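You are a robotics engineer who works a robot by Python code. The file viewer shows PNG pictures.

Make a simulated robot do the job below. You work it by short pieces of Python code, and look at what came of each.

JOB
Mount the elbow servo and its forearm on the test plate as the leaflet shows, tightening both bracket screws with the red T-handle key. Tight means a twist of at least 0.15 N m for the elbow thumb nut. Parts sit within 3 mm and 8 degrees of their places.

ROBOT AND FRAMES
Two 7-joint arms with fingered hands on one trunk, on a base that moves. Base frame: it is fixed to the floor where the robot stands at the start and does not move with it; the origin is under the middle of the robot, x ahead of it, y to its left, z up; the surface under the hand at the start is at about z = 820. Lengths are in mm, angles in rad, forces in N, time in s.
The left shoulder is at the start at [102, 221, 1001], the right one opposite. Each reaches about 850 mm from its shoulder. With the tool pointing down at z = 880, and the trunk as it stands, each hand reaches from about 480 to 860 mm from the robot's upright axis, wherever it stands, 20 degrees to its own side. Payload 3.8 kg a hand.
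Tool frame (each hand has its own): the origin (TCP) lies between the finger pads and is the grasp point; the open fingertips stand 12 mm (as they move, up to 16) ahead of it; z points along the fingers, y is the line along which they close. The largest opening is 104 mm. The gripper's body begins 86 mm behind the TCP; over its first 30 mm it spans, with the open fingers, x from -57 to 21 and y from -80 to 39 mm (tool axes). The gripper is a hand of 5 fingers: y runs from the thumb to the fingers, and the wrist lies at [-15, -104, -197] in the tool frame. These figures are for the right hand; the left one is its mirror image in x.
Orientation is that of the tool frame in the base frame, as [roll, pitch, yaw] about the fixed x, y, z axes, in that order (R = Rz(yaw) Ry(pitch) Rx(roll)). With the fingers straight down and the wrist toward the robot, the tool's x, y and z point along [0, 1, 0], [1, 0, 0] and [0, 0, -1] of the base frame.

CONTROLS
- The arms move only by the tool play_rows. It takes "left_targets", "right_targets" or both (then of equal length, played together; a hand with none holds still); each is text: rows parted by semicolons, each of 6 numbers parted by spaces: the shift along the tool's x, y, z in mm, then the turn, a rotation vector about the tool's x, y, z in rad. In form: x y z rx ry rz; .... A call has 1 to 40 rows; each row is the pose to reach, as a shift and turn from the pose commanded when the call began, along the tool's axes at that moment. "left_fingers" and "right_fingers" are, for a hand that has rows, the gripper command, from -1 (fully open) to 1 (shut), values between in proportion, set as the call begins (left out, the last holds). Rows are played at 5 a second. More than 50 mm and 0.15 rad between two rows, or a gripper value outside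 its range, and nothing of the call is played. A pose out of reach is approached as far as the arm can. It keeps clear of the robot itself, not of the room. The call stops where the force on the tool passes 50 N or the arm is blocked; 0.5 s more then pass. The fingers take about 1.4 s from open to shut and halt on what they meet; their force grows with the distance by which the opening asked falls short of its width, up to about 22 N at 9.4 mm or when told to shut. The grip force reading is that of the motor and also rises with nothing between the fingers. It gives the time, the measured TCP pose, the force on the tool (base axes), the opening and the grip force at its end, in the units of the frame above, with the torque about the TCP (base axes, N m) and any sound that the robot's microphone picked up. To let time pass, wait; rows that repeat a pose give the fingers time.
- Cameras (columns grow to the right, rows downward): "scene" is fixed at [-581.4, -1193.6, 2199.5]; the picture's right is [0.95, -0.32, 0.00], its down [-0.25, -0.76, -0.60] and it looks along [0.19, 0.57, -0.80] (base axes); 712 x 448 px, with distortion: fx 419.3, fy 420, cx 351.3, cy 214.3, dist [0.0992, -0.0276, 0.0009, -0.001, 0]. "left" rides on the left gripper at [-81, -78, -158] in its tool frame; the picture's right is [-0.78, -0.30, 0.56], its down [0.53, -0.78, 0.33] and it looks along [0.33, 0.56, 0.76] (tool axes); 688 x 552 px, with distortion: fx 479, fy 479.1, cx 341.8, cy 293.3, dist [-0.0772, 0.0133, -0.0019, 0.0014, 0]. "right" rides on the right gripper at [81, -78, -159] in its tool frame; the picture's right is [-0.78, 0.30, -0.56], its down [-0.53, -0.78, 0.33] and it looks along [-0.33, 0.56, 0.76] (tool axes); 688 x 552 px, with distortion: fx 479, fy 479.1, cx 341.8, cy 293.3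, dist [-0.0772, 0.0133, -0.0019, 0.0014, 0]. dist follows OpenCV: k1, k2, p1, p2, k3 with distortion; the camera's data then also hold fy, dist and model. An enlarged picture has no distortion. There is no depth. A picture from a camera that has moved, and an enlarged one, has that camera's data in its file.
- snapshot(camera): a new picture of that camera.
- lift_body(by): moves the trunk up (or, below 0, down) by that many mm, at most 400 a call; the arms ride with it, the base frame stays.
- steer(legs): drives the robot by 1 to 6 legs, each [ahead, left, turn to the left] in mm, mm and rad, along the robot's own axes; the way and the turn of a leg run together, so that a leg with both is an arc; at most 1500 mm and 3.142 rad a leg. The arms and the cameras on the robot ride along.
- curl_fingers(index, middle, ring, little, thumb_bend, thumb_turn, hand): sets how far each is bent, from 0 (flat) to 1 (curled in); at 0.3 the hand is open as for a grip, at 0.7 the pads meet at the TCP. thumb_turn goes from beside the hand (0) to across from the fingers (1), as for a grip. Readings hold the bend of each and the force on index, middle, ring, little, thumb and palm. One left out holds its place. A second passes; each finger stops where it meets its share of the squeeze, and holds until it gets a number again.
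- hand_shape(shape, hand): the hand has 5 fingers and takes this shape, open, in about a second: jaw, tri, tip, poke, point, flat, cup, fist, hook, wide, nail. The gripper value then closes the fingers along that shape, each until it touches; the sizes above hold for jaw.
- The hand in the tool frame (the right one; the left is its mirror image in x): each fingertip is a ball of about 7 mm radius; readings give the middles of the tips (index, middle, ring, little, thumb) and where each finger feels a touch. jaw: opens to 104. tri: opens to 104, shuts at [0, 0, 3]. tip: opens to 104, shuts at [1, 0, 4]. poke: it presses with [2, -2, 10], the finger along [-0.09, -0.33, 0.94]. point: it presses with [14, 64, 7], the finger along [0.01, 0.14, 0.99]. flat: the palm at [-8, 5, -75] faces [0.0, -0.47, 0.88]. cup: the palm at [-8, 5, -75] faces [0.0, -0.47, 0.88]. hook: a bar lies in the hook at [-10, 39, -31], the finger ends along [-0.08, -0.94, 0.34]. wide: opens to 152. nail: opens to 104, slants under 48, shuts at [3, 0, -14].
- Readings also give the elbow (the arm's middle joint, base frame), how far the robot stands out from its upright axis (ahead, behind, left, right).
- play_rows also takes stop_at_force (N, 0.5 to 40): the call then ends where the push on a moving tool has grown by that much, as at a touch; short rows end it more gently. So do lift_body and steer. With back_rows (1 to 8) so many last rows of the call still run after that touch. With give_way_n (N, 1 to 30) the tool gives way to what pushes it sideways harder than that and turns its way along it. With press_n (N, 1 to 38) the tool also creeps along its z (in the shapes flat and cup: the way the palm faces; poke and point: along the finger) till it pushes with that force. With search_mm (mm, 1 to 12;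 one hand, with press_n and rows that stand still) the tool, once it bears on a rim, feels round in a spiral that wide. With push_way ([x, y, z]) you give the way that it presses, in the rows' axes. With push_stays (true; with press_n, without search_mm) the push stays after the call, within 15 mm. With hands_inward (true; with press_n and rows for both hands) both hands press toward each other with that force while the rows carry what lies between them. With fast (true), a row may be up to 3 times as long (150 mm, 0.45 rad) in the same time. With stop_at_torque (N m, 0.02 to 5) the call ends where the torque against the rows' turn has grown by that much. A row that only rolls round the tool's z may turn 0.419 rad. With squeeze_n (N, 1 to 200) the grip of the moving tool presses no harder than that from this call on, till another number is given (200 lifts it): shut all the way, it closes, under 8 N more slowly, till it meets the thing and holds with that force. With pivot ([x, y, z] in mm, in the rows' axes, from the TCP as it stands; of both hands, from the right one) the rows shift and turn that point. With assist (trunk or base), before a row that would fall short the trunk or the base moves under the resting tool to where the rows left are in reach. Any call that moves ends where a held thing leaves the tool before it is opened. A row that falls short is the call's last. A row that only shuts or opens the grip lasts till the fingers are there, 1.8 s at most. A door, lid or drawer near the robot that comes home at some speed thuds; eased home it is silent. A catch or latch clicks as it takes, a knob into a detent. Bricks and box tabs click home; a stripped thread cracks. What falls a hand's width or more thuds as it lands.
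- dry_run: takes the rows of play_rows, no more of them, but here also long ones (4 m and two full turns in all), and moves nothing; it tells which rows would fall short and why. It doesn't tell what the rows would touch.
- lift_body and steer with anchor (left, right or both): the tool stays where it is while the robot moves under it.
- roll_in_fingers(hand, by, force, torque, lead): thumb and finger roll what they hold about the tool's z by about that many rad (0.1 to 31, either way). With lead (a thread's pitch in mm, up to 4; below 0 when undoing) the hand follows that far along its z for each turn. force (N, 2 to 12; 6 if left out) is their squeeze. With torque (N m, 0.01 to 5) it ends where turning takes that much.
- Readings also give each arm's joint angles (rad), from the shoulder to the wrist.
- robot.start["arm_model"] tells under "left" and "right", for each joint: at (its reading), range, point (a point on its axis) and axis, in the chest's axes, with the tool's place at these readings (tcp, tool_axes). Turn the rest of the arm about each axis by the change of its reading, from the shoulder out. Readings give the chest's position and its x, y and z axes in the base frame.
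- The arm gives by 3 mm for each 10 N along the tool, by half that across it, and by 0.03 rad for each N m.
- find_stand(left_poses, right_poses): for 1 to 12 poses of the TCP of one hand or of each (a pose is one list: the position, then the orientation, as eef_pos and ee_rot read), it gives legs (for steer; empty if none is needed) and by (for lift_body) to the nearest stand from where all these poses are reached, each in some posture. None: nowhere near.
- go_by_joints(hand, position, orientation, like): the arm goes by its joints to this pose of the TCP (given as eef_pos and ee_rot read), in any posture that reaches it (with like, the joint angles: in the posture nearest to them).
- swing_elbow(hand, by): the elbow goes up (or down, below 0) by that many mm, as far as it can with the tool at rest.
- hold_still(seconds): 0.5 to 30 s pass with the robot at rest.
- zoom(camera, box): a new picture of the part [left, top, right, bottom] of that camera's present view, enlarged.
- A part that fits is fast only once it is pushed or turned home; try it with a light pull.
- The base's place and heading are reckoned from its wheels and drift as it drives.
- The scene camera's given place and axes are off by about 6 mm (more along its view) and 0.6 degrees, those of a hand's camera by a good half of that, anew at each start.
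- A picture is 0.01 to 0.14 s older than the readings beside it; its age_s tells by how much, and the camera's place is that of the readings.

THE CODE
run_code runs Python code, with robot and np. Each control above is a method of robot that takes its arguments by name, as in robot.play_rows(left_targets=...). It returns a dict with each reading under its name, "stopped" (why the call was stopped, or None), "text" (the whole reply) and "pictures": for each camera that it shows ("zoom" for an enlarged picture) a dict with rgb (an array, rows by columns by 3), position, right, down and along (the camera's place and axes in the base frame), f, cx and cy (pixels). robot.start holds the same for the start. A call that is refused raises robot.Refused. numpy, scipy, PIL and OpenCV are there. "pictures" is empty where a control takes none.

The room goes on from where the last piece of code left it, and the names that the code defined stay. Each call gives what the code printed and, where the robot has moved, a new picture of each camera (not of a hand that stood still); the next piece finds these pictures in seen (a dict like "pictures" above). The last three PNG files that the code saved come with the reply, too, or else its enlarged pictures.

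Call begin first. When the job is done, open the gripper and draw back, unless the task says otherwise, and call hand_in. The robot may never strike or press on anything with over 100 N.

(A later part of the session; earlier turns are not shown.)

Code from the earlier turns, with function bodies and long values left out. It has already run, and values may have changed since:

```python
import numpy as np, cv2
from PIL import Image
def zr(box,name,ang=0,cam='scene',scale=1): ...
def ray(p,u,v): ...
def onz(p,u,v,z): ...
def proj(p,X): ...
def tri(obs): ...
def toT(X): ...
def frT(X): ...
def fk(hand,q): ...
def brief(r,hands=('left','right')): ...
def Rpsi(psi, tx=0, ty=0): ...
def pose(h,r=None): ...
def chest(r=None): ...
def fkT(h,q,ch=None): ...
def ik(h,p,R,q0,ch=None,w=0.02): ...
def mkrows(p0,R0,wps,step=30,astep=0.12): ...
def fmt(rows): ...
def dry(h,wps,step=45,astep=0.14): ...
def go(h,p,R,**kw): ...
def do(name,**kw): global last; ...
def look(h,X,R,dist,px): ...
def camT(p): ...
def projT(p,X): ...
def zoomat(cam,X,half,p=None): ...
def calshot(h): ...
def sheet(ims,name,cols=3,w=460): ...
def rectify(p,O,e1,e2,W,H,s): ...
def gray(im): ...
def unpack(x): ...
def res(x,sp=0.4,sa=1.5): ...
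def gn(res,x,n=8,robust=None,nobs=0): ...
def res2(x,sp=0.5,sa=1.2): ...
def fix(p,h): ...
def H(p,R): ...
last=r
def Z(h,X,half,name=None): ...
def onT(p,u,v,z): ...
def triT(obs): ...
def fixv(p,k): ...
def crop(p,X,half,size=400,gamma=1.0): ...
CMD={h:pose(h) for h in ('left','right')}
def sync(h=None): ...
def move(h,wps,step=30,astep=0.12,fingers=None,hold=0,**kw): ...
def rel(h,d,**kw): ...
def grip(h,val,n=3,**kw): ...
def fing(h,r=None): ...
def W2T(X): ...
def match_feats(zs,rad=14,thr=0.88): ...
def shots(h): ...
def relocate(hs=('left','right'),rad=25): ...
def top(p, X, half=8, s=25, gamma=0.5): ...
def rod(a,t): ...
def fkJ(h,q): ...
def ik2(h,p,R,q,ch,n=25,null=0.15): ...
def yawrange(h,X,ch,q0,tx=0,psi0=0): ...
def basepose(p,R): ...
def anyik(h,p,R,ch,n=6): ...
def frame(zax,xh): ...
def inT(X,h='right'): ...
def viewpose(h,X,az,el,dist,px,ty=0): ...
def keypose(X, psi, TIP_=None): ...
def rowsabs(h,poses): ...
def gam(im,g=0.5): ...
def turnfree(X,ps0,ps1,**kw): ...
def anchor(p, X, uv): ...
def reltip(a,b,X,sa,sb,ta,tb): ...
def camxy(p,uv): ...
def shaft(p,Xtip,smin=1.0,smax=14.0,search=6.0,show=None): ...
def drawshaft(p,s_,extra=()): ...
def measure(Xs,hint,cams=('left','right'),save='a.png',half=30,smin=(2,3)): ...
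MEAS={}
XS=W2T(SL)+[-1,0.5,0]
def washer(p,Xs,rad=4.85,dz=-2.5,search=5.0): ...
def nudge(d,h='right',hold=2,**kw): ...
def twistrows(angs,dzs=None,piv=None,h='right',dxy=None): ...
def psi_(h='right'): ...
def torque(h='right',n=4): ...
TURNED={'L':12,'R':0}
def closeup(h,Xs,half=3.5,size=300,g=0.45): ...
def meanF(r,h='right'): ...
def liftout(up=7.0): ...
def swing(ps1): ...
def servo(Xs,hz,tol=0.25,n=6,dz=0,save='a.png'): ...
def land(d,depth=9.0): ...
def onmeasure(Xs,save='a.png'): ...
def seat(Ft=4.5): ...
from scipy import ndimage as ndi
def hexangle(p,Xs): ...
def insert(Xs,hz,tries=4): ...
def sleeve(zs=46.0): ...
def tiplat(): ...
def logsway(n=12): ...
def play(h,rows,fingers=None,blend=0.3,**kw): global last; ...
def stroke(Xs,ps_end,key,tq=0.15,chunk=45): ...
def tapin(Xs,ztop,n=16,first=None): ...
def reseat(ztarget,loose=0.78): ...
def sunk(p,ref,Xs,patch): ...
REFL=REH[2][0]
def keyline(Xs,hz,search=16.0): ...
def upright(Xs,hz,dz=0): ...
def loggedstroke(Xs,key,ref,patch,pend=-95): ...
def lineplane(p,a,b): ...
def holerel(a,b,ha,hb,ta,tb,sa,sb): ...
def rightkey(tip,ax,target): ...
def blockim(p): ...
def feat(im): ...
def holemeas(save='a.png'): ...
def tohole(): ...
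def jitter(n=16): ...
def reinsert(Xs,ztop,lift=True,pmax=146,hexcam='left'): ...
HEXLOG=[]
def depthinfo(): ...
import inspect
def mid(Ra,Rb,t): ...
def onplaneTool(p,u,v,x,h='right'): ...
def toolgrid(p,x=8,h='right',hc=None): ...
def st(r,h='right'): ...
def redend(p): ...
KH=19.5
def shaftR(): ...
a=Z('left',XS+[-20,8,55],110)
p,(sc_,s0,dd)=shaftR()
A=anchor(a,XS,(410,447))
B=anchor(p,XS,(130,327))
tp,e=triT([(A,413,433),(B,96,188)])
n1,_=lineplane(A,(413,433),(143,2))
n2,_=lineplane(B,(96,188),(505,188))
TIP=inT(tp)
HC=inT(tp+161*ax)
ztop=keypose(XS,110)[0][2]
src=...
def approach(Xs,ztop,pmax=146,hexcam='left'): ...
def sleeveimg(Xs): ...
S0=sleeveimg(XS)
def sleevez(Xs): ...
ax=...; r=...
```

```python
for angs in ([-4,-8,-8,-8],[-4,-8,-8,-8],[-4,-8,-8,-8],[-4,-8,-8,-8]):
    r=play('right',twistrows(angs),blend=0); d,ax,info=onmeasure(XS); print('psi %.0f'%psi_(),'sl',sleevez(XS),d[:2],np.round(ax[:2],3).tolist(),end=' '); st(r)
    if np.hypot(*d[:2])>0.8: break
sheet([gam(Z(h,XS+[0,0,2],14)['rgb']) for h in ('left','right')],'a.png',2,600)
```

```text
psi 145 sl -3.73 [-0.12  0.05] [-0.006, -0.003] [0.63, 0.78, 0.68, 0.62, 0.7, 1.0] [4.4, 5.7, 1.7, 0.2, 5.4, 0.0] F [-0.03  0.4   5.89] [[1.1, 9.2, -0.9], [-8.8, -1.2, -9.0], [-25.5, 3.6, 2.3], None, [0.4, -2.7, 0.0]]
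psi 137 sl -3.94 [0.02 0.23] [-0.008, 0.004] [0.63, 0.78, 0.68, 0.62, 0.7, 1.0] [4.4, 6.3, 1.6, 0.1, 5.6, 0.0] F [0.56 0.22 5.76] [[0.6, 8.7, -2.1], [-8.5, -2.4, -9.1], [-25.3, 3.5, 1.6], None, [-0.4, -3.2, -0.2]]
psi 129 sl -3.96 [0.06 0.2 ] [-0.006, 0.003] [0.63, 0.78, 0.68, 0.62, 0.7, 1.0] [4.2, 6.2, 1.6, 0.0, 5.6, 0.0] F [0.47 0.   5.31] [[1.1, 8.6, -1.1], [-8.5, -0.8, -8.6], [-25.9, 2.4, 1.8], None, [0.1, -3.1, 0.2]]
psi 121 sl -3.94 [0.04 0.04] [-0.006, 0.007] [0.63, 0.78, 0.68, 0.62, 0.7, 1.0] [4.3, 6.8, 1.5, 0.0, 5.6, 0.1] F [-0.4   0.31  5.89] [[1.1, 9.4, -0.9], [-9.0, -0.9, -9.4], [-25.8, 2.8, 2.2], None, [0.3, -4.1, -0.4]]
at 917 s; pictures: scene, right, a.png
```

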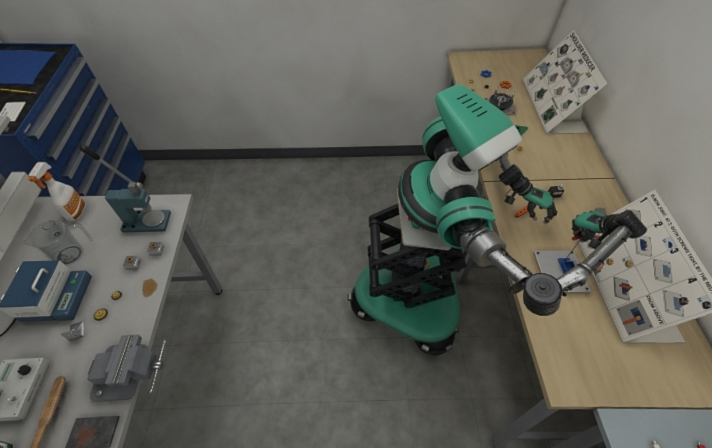

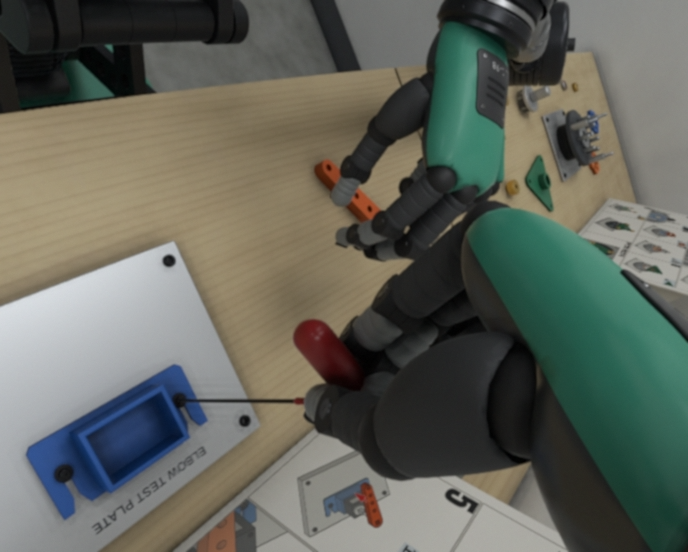

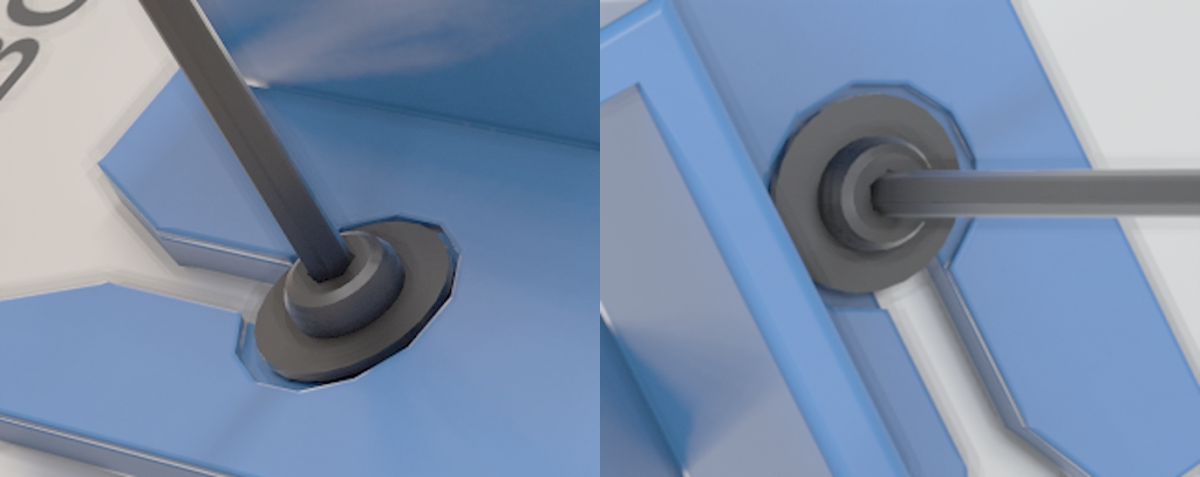

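```python
TURNED['L']+=32
for i in range(6):
    r=nudge([0,0,-2.0],step=1,hold=3); d,ax,info=onmeasure(XS); print(round(CMD['right'][0][2],1),'sl',sleevez(XS),d[:2],np.round(ax[:2],3).tolist(),end=' '); st(r)
    if np.hypot(*d[:2])>0.7 or meanF(r)[2]>14.5: break
sheet([gam(Z(h,XS+[0,0,2],14)['rgb']) for h in ('left','right')],'a.png',2,600)
```

```text
990.5 sl -3.99 [-0.05  0.04] [-0.008, 0.008] [0.63, 0.78, 0.68, 0.62, 0.7, 1.0] [4.2, 7.5, 1.3, 0.0, 5.7, 0.0] F [0.11 0.11 7.23] [[0.7, 8.8, -0.3], [-9.3, -0.9, -8.7], [-25.3, 2.7, 1.9], None, [-0.2, -4.1, -0.1]]
988.5 sl -3.87 [0.02 0.01] [-0.008, 0.004] [0.64, 0.79, 0.68, 0.62, 0.7, 1.0] [3.6, 13.9, 0.0, 0.1, 6.7, 0.0] F [-0.08 -0.25 10.63] [[2.4, 9.2, -1.6], [-9.2, -2.9, -10.2], None, None, [-0.1, -5.8, -2.1]]
986.5 sl -4.66 [0.05 0.05] [-0.014, 0.008] [0.62, 0.79, 0.68, 0.62, 0.7, 1.0] [5.4, 16.2, 0.2, 0.0, 5.2, 0.0] F [-0.52  0.22 13.12] [[1.9, 7.3, -2.8], [-9.3, -0.3, -10.4], None, None, [0.8, -4.1, -1.1]]
984.5 sl -4.69 [0.06 0.02] [-0.019, 0.004] [0.62, 0.79, 0.68, 0.62, 0.7, 1.0] [4.6, 18.4, 0.2, 0.1, 5.2, 0.1] F [-0.99 -0.19 17.01] [[2.4, 7.7, -1.7], [-8.9, -1.0, -10.8], None, None, [0.7, -3.7, -2.2]]
at 921 s; pictures: scene, a.png
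```

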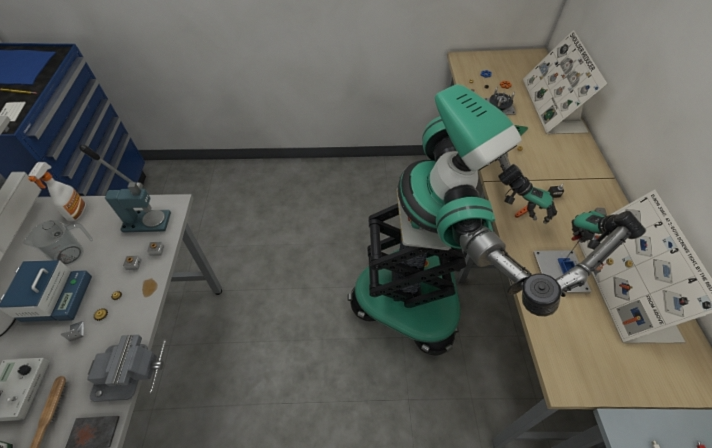

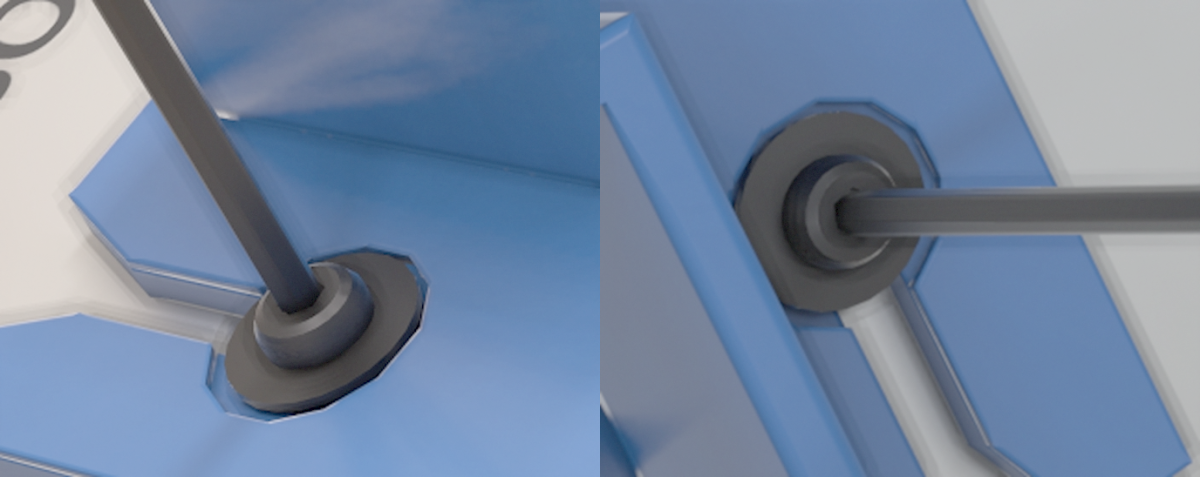

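```python
def shaftT(n=3):
    T,F=torque(n=n); P,R=CMD['right']; c=R@HC
    return (T-np.cross(c,F))[2],F
def stroke2(Xs,ps_end,key,ref,tq=0.15,chunk=45,Flo=13,Fhi=18,dstep=5,patch=(60,300,60,300)):
    while psi_()>ps_end+1:
        ps=psi_(); da=min(chunk,ps-ps_end); n=int(np.ceil(da/dstep)); angs=list(-np.linspace(0,da,n+1)[1:])
        r=play('right',twistrows(angs),blend=0,stop_at_torque=tq); st_=r['stopped']; Tm=toT(r['right_wrist_torque'])[2]
        Tz,F=shaftT(); TURNED[key]+=ps-psi_()
        b=Z('right',Xs+[0,0,2],24); uv,ws,C=washer(b,Xs); q=anchor(b,C,uv); s_=shaft(q,Xs,8,19); t0=projT(q,Xs)[0]; lat=np.cross(np.r_[s_['d'],0],np.r_[t0-s_['pt'],0])[2]/s_['sc']
        sk=sunk(Z('left',Xs+[0,0,5],30),ref,Xs,patch)[0] if ref is not None else 0
        print(' psi %.0f'%psi_(),'Tz %.3f (%.2f)'%(Tz,Tm),'F',F,'sunk %.2f'%sk,'sl',sleevez(Xs),'lat %.2f'%lat,last['right_finger forces'],st_ or '')
        if st_: return 'stop'
        if abs(lat)>0.8: return 'out'
        if F[2]<Flo: nudge([0,0,-1],hold=0)
        if F[2]>Fhi: nudge([0,0,1],hold=0)
    return 'end'
print(shaftT(),sunk(Z('left',XS+[0,0,5],30),REFL,XS,(60,300,60,300))[0])
print(stroke2(XS,30,'L',REFL))
```

```text
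(np.float64(-1.8352444392932254), array([-0.68, -0.26, 16.75])) 0.5581020790519021
 psi 76 Tz -0.883 (-0.01) F [-0.71  0.24 12.47] sunk 0.73 sl -5.02 lat -0.26 [4.1, 15.6, 0.1, 0.1, 5.6, 0.1] 
 psi 31 Tz -2.326 (0.03) F [-0.28  0.78 13.4 ] sunk 0.77 sl -5.81 lat -0.28 [5.9, 20.2, 0.0, 0.1, 7.9, 0.1] 
 psi 30 Tz 0.111 (0.00) F [-0.24  0.4  12.52] sunk 0.75 sl -5.73 lat -0.32 [5.8, 19.5, 0.0, 0.1, 8.1, 0.0] 
end
at 934 s; pictures: scene, right, 2357_zoom.png, 2359_zoom.png, 2361_zoom.png
```

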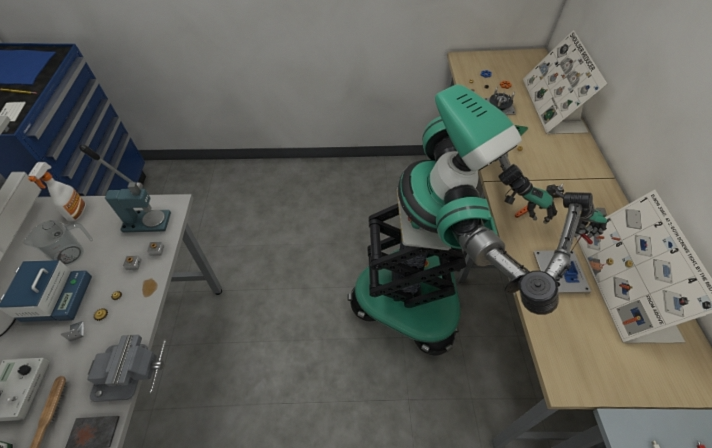

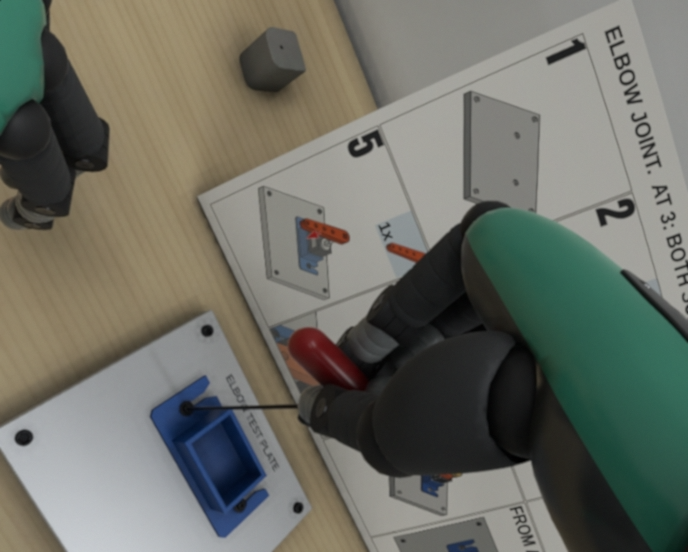

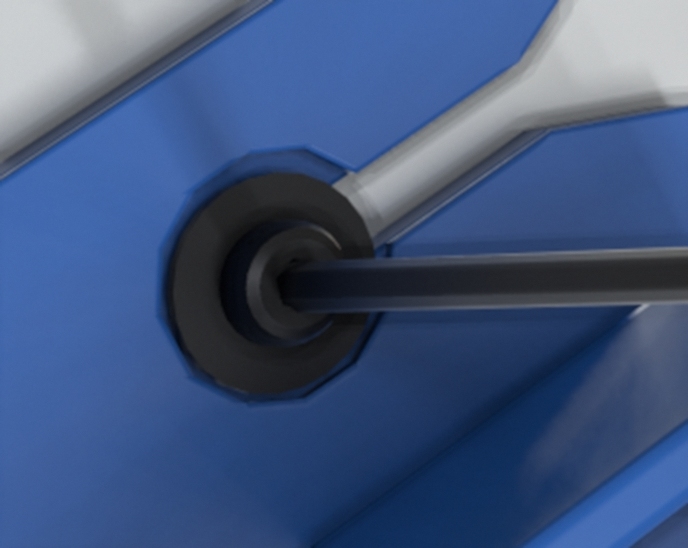

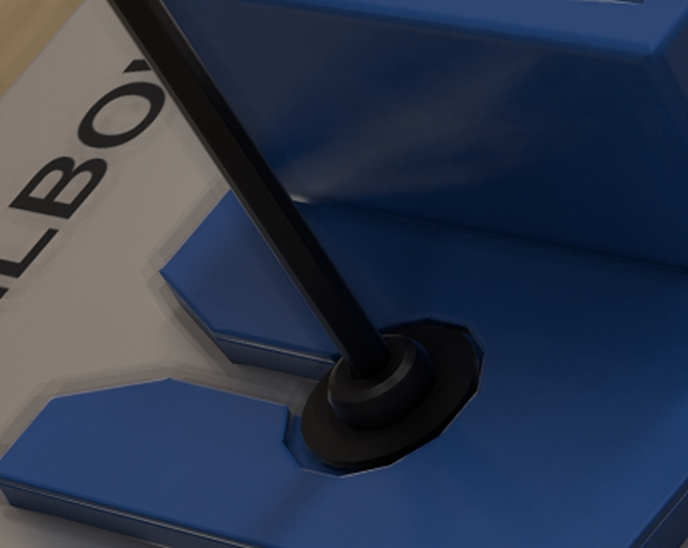

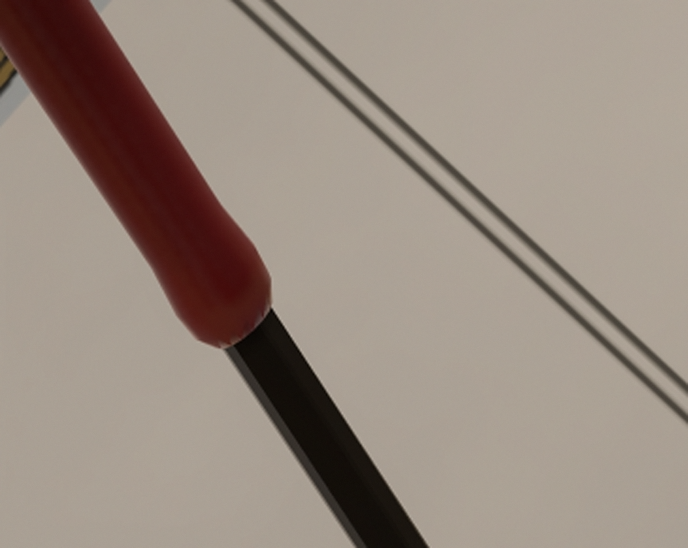

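```python
def shaftT(n=3):
    T,F=torque(n=n); P,R=CMD['right']; c=R@HC
    return (T-np.cross(c,F)/1000)[2],F
print(shaftT(4)); st(last); print(last['right_fingertips']); d,ax,info=onmeasure(XS); print(d,np.round(ax,3).tolist(),info)
b=robot.zoom(camera='right',box=[260,300,440,444])['pictures']['zoom']; Image.fromarray(gam(b['rgb'])).save('b.png')
```

```text
(np.float64(-0.0021148759907110536), array([-0.45,  0.73, 14.21]))
[0.64, 0.8, 0.69, 0.62, 0.7, 1.0] [5.7, 21.3, 0.0, 0.0, 8.0, 0.0] F [-0.42  0.55 14.15] [[3.4, 5.4, -5.2], [-7.8, -4.5, -13.6], None, None, [1.7, -7.2, -4.9]]
[[1.7, 8.0, 4.9], [-7.9, -10.1, -17.3], [-26.6, 9.5, 0.7], [-43.0, 19.7, -12.2], [4.0, -9.5, 4.0]]
[ 0.64 -0.75  0.  ] [-0.075, 0.074, 1.0] [(0.63, 0.275, 2.05), (0.88, 0.142, 1.9)]
at 936 s; pictures: scene, a.png, b.png
```

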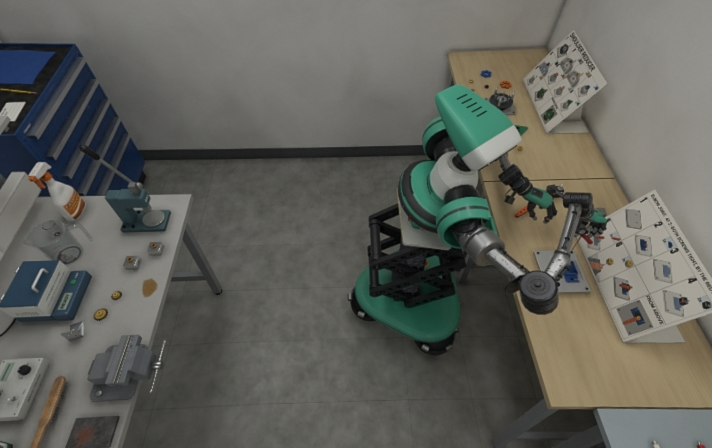

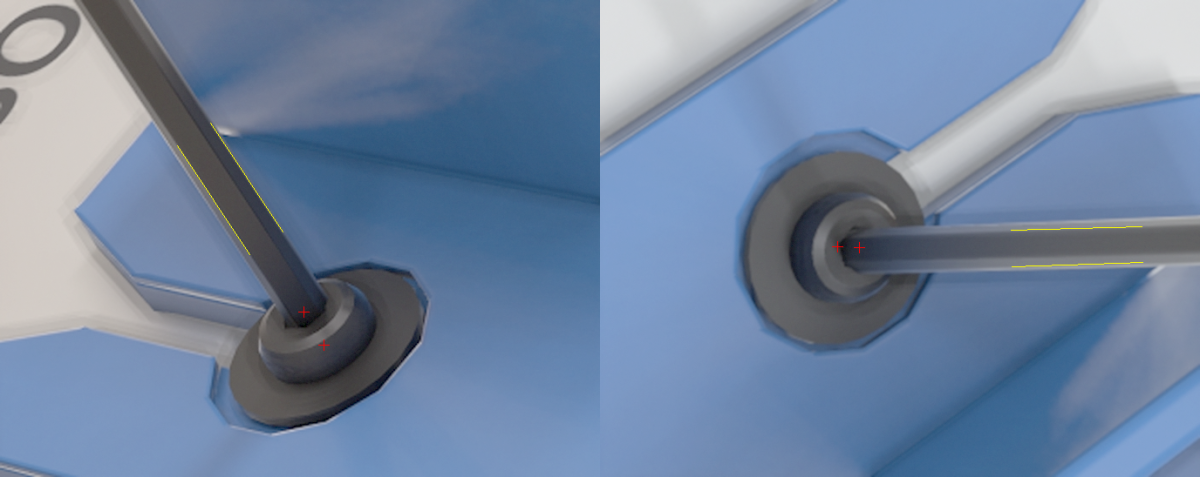

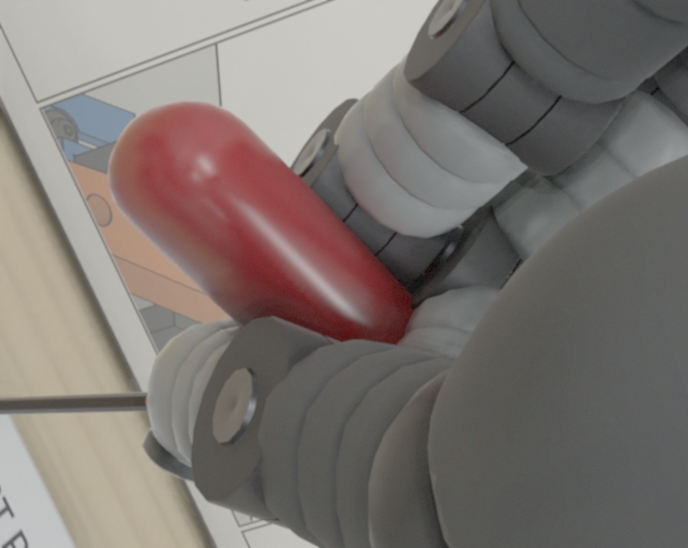

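```python
print(stroke2(XS,-105,'L',REFL,Flo=11.5,Fhi=16)); st(last); print(TURNED)
sheet([gam(Z(h,XS+[0,0,2],14)['rgb']) for h in ('left','right')],'a.png',2,600)
```

```text
psi -15 Tz 0.018 (-0.03) F [ 0.48  1.13 14.19] sunk 0.77 sl -5.43 lat -0.04 [4.8, 17.4, 1.0, 0.1, 7.2, 0.0] 
 psi -60 Tz 0.019 (-0.04) F [ 0.79  0.1  14.95] sunk 0.89 sl -4.84 lat -0.03 [4.6, 17.9, 0.8, 0.0, 7.0, 0.0] 
 psi -105 Tz 0.025 (0.04) F [ 1.19  0.01 15.91] sunk 0.92 sl -3.99 lat -0.16 [6.1, 18.0, 0.7, 0.1, 7.0, 0.0] 
end
[0.65, 0.8, 0.68, 0.62, 0.7, 1.0] [6.1, 18.0, 0.7, 0.1, 7.0, 0.0] F [ 1.25 -0.2  15.84] [[2.1, 3.4, -4.2], [-9.6, -2.0, -13.1], [-28.1, 3.7, 0.5], None, [1.9, -6.6, -4.4]]
{'L': np.float64(1109.0668781775703), 'R': 0}
at 947 s; pictures: scene, right, a.png
```

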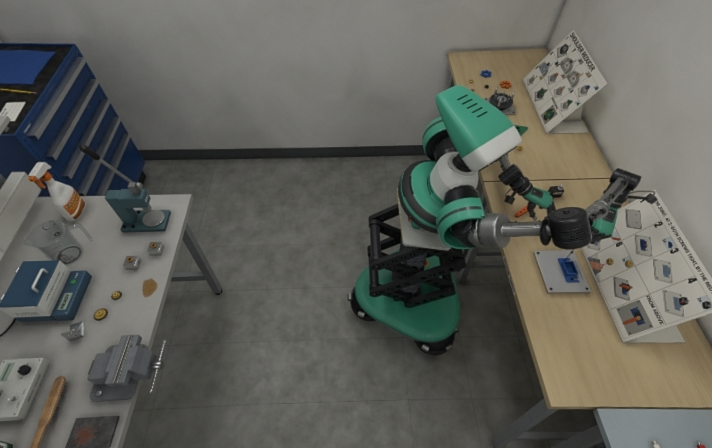

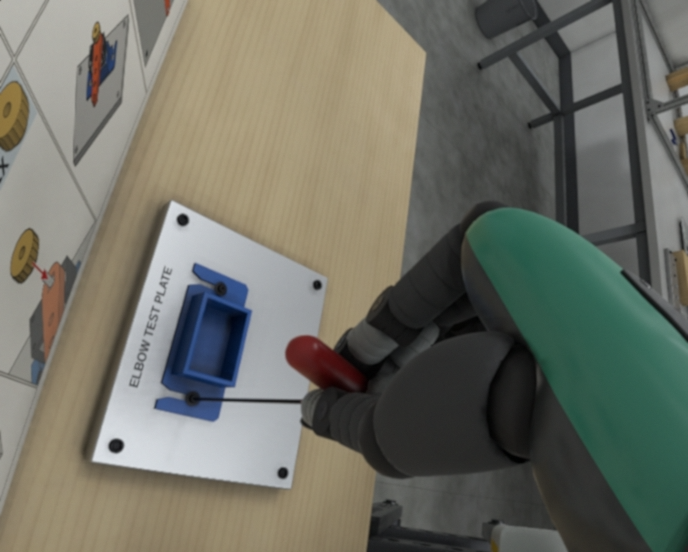

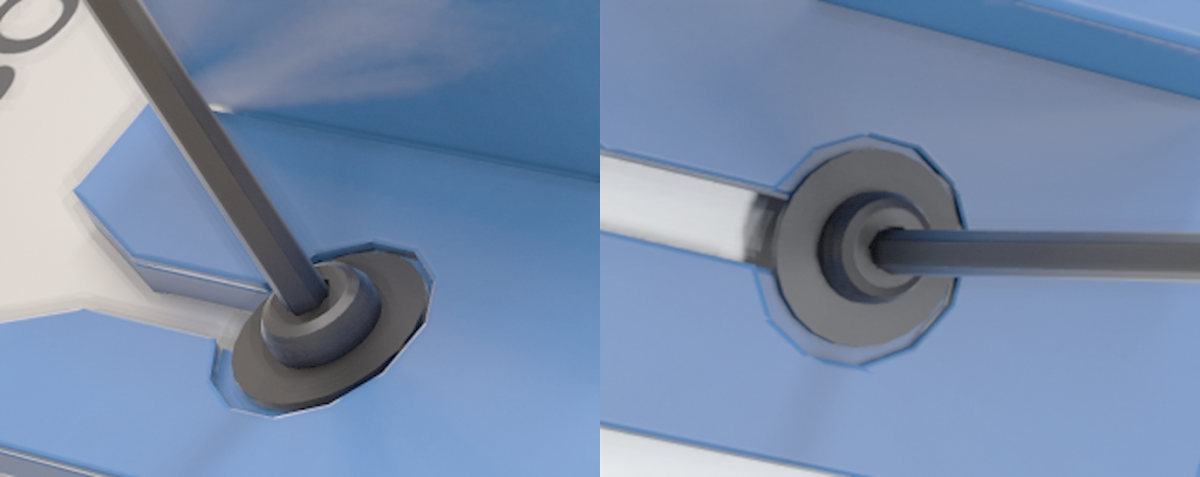

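```python
def tiplat2(Xs):
    b=Z('right',Xs+[0,0,2],24); uv,ws,C=washer(b,Xs); q=anchor(b,C,uv); s_=shaft(q,Xs,8,19); t0=projT(q,Xs)[0]
    return np.cross(np.r_[s_['d'],0],np.r_[t0-s_['pt'],0])[2]/s_['sc']
def setpush(Ft,k=1.3,tol=0.7,n=10,mx=3):
    r=nudge([0,0,0],hold=2)
    for i in range(n):
        F=meanF(r)[2]
        if abs(F-Ft)<tol: break
        r=nudge([0,0,np.clip((F-Ft)/k*0.8,-mx,mx)],step=1,hold=3)
    print(' push %.1f z %.1f'%(meanF(r)[2],CMD['right'][0][2]),meanF(r)[:2],r['right_finger forces']); return meanF(r)[2]
setpush(2.2); print(tiplat2(XS),sunk(Z('left',XS+[0,0,5],30),REFL,XS,(60,300,60,300))[0])
def back(Xs,ps_end,ref,chunk=52,patch=(60,300,60,300)):
    while psi_()<ps_end-1:
        ps=psi_(); da=min(chunk,ps_end-ps); n=int(np.ceil(da/7.5)); angs=list(np.linspace(0,da,n+1)[1:])+[da]*2
        r=play('right',twistrows(angs),blend=0); F=meanF(r); lat=tiplat2(Xs)
        sk=sunk(Z('left',Xs+[0,0,5],30),ref,Xs,patch)[0] if ref is not None else 0
        print(' back psi %.0f'%psi_(),'F',F,'sunk %.2f'%sk,'lat %.2f'%lat,last['right_finger forces'],r['stopped'] or '')
        if r['stopped'] or abs(lat)>0.8: return False
        if F[2]<1.2: nudge([0,0,-0.7],hold=0)
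        if F[2]>3: nudge([0,0,0.7],hold=0)
    return True
print(back(XS,-1,REFL))
sheet([gam(Z(h,XS+[0,0,2],14)['rgb']) for h in ('left','right')],'a.png',2,600)
```

```text
push 2.0 z 990.9 [ 0.04 -0.03] [7.1, 10.6, 0.6, 0.0, 6.9, 0.0]
0.26692313720315325 0.9103498104081732
 back psi -53 F [-0.16 -0.07  1.95] sunk 0.91 lat 0.38 [7.2, 11.1, 0.5, 0.0, 6.8, 0.1] 
 back psi -1 F [ 0.13 -0.24  3.35] sunk 0.90 lat 0.09 [6.6, 11.3, 0.4, 0.1, 6.7, 0.0] 
True
at 957 s; pictures: scene, right, a.png
```

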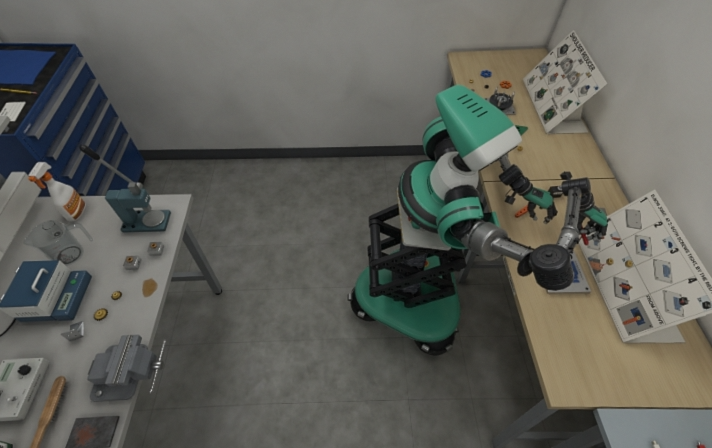

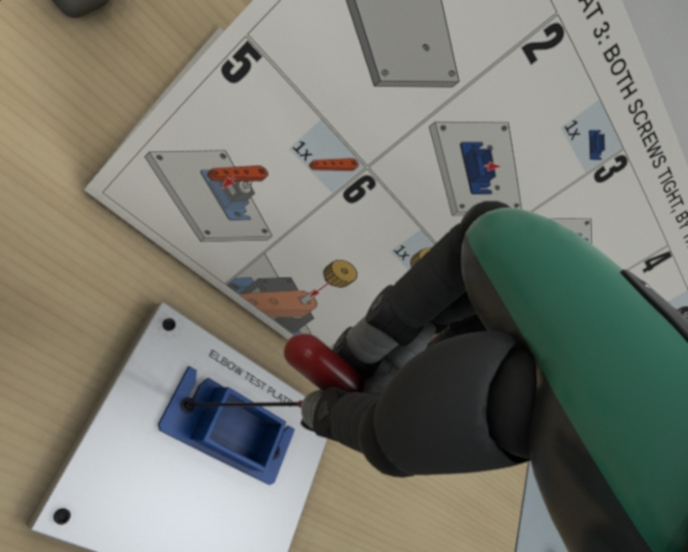

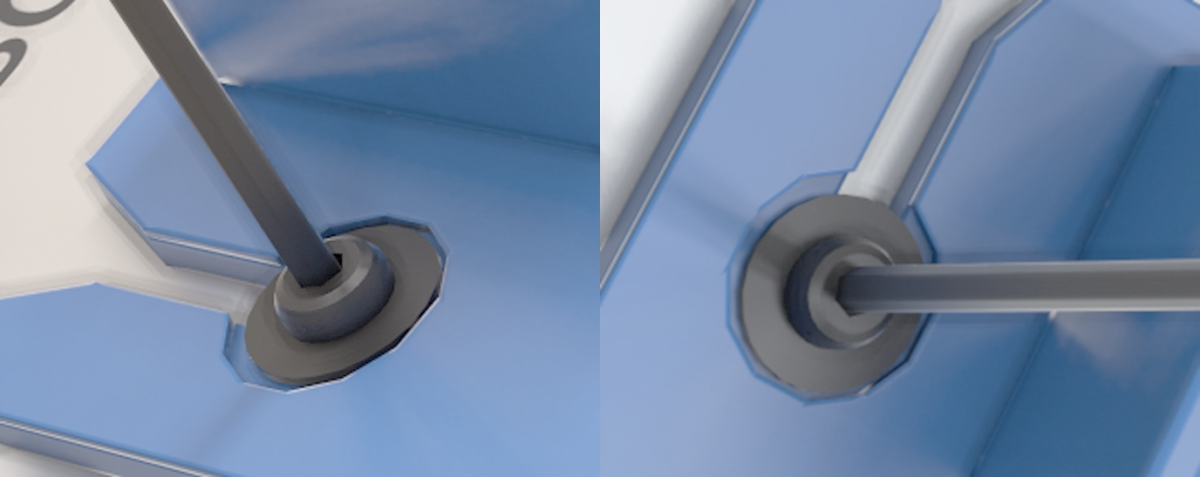

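```python
ok=back(XS,150,REFL)
if ok:
    setpush(15); print(stroke2(XS,-105,'L',REFL,Flo=13,Fhi=17)); st(last)
sheet([gam(Z(h,XS+[0,0,2],14)['rgb']) for h in ('left','right')],'a.png',2,600)
```

```text
back psi 51 F [ 0.21 -0.12  0.81] sunk 0.89 lat 0.22 [6.8, 10.8, 0.7, 0.0, 6.7, 0.0] 
 back psi 103 F [-0.17 -0.42  5.16] sunk 0.92 lat 0.16 [7.3, 11.2, 0.7, 0.1, 6.6, 0.0] 
 back psi 150 F [-0.47 -0.51  3.32] sunk 0.93 lat -0.12 [7.9, 9.0, 0.8, 0.0, 6.3, 0.0] 
 push 15.6 z 985.3 [-0.41 -0.53] [5.7, 14.7, 0.4, 0.0, 7.2, 0.0]
 psi 105 Tz 0.019 (0.04) F [-0.23 -0.25 12.54] sunk 1.02 sl -4.29 lat 0.02 [5.5, 18.9, 0.1, 0.0, 8.9, 0.0] 
 psi 60 Tz -0.006 (0.01) F [-0.44  0.21 12.26] sunk 1.04 sl -5.11 lat 0.09 [5.7, 14.8, 0.8, 0.0, 6.8, 0.0] 
 psi 15 Tz 0.004 (0.03) F [ 0.26  0.77 14.09] sunk 1.05 sl -6.62 lat 0.24 [5.6, 15.8, 0.5, 0.0, 6.9, 0.0] 
 psi -30 Tz 0.009 (0.08) F [ 0.73  0.69 14.75] sunk 1.07 sl -6.42 lat 0.10 [5.9, 17.2, 0.6, 0.1, 6.8, 0.0] 
 psi -75 Tz 0.006 (0.03) F [ 0.72  0.41 15.55] sunk 1.11 sl -5.73 lat 0.23 [5.9, 18.3, 0.6, 0.1, 6.8, 0.0] 
 psi -105 Tz 0.046 (0.05) F [ 0.88 -0.01 16.07] sunk 1.09 sl -5.14 lat 0.05 [5.3, 19.4, 1.1, 0.1, 7.8, 0.0] 
end
[0.66, 0.8, 0.67, 0.62, 0.7, 1.0] [5.3, 19.4, 1.1, 0.1, 7.8, 0.0] F [ 0.81 -0.11 15.83] [[1.5, 3.9, -3.7], [-8.8, -1.2, -13.0], [-28.4, 5.4, 1.1], None, [1.1, -8.6, -4.5]]
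at 992 s; pictures: scene, right, a.png
```

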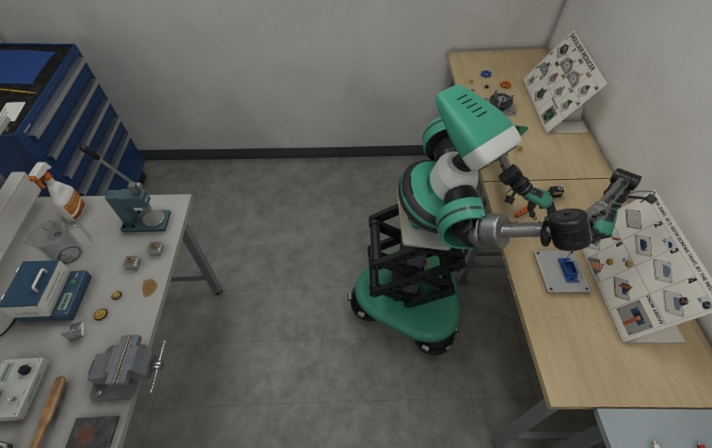

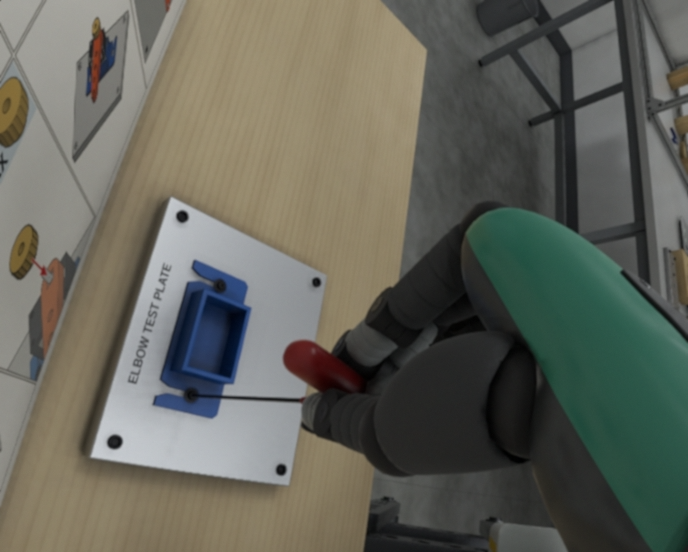

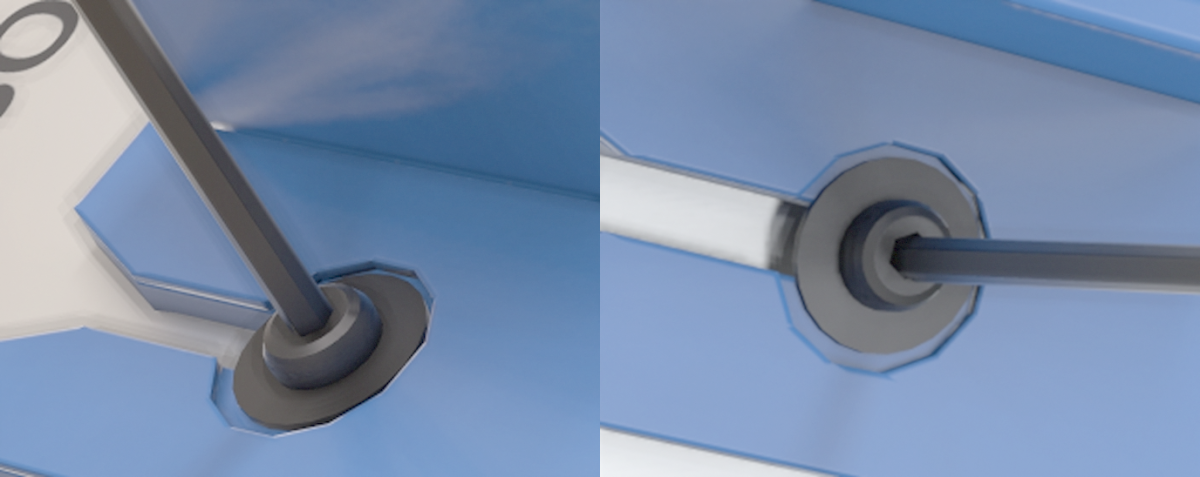

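```python
def keygeom(Xs,hz=0):
    # sleeve-end position on the key axis, relative to the washer, from one wide left zoom and the right camera
    d,ax=keyline(Xs,hz); ax=ax/np.linalg.norm(ax); p0=Xs+d
    w=Z('left',Xs+[0,0,5],30); uv,ws,C=washer(w,Xs); q=anchor(w,C,uv); sh=q['position']-w['position']
    p=Z('left',Xs+[0,0,114+hz],30); p['position']=p['position']+sh; im=cv2.GaussianBlur(p['rgb'].astype(np.float32),(0,0),1.2)
    red=ndi.binary_opening((im[...,0]>1.7*im[...,1]+5)&(im[...,1]<1.35*im[...,2]+3),iterations=2); ys,xs=np.where(red)
    t0=projT(p,p0+ax*114)[0]; t1=projT(p,p0+ax*115)[0]; dd=t1-t0; t=((np.c_[xs,ys]-t0)@dd)/(dd@dd)
    s=114+np.sort(t)[:40].mean()
    return p0+ax*s-Xs,ax,d,q
S1=keygeom(XS); print(S1[:3],keyline.q)
setpush(2); S2=keygeom(XS); print(S2[:3],keyline.q)
ims=[gam(Z(h,XS+[0,0,2],14)['rgb']) for h in ('left','right')]
r=nudge([0,0,2.5],step=0.7,hold=3); st(r); S3=keygeom(XS); print(S3[:3],keyline.q)
a=Z('left',XS+[0,0,2],14); b=Z('right',XS+[0,0,2],14)
sheet(ims+[gam(a['rgb']),gam(b['rgb'])],'a.png',2,688)
```

```text
(array([  2.98,   1.97, 115.12]), array([0.03, 0.02, 1.  ]), array([-0.57,  0.03,  0.  ])) (1.27, 0.33, 0.47, 0.59)
 push 1.3 z 991.6 [-0.23 -0.13] [6.6, 11.3, 1.0, 0.0, 6.7, 0.0]
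(array([  3.32,   1.9 , 115.56]), array([0.03, 0.02, 1.  ]), array([-0.41,  0.07,  0.  ])) (1.26, 0.35, 0.47, 0.59)
[0.64, 0.79, 0.68, 0.62, 0.7, 1.0] [8.3, 8.7, 0.5, 0.0, 7.1, 0.1] F [ 0.46 -0.12 -0.2 ] [[1.4, 5.8, -1.8], [-5.6, -6.2, -8.6], [-27.0, 4.0, 2.2], None, [0.5, -5.8, -2.8]]
weak keyline (1.19, 0.01, 0.55, 0.61)
(array([ 78.92, 106.42,  86.95]), array([-0.22,  0.08,  0.97]), array([99., 99.,  0.])) (1.19, 0.01, 0.55, 0.61)
at 998 s; pictures: scene, right, a.png
```

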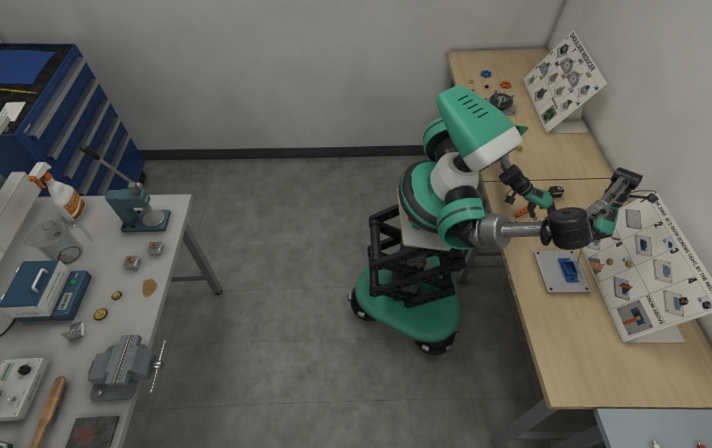

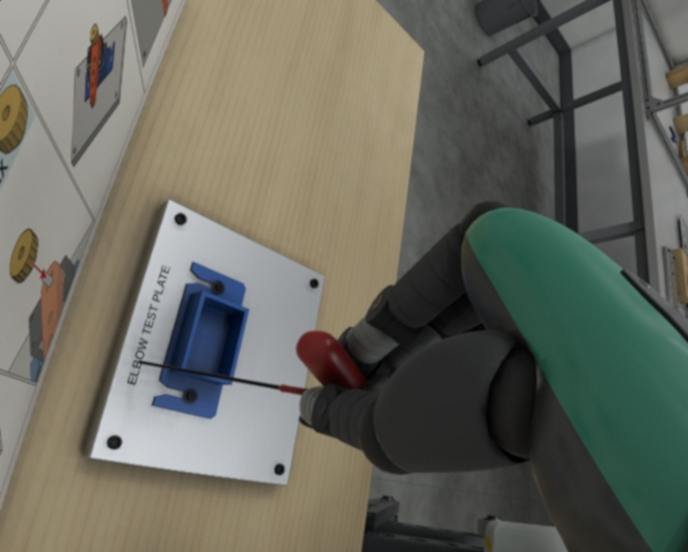

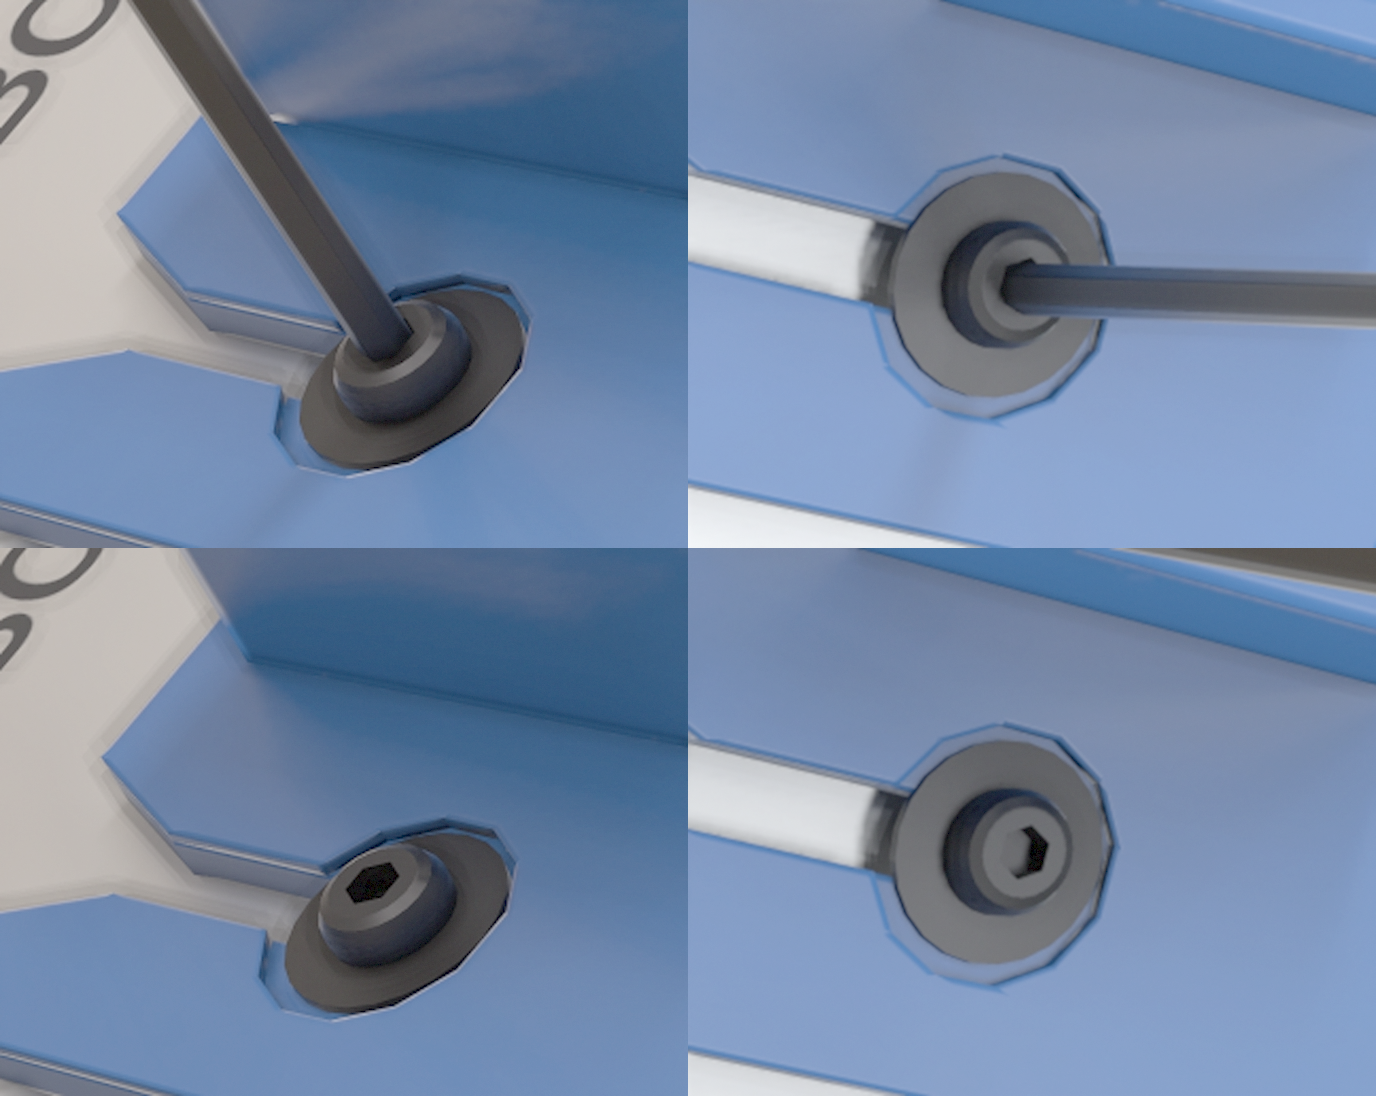

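```python
pl=fix(robot.snapshot(camera='left')['pictures']['left'],'left'); Image.fromarray(gam(pl['rgb'])).save('a.png')
b=fix(robot.zoom(camera='right',box=[120,300,340,476])['pictures']['zoom'],'right'); Image.fromarray(gam(b['rgb'])).save('b.png')
r=do('hold_still',seconds=1); st(r)
```

```text
[0.64, 0.78, 0.69, 0.62, 0.7, 1.0] [10.4, 10.8, 1.5, 0.0, 6.7, 0.0] F [-0.11 -0.2  -0.29] [[1.5, 5.7, -4.9], [-8.3, -2.0, -7.8], [-26.8, 4.8, 2.9], None, [1.1, -5.4, -1.2]]
at 999 s; pictures: scene, a.png, b.png
```

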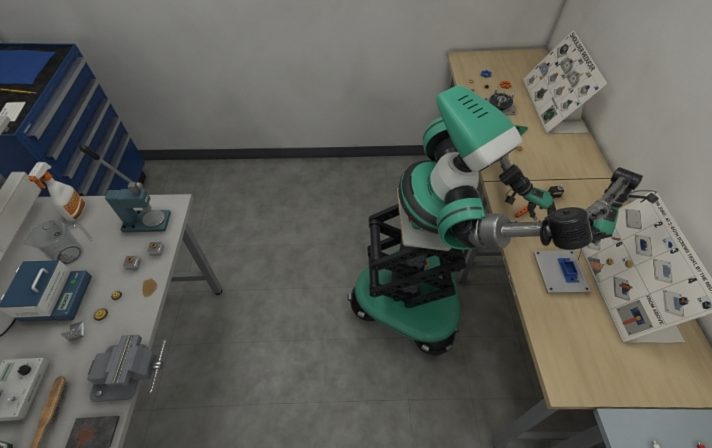

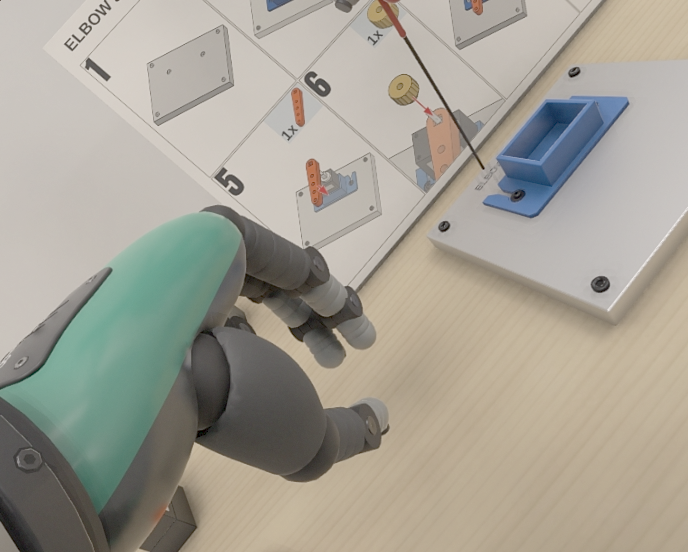

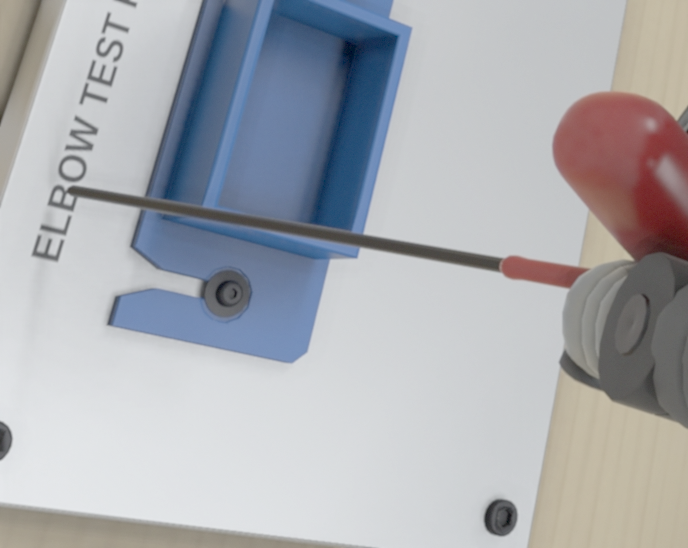

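```python
a=fix(robot.zoom(camera='left',box=[370,20,570,180])['pictures']['zoom'],'left')
Image.fromarray(gam(a['rgb'])).save('a.png')
a1=fix(robot.zoom(camera='left',box=[455,146,515,194])['pictures']['zoom'],'left'); a2=fix(robot.zoom(camera='left',box=[372,12,432,60])['pictures']['zoom'],'left')
b1=fix(robot.zoom(camera='right',box=[112,338,172,386])['pictures']['zoom'],'right'); b2=fix(robot.zoom(camera='right',box=[250,362,310,410])['pictures']['zoom'],'right')
wl=Z('left',XS+[0,0,5],30); wr=Z('right',XS+[0,0,2],24); PR=pose('right')
sheet([gam(x['rgb']) for x in (a1,a2,b1,b2)],'b.png',2,688)
r=nudge([0,0,30],step=5,hold=2); st(r)
```

```text
[0.64, 0.78, 0.69, 0.62, 0.7, 1.0] [10.6, 10.8, 1.5, 0.1, 6.6, 0.0] F [-0.26 -0.06 -0.34] [[1.6, 6.3, -4.2], [-8.4, -1.9, -7.6], [-25.4, 4.8, 2.1], None, [0.3, -5.3, -1.3]]
at 1001 s; pictures: scene, right, a.png, b.png
```

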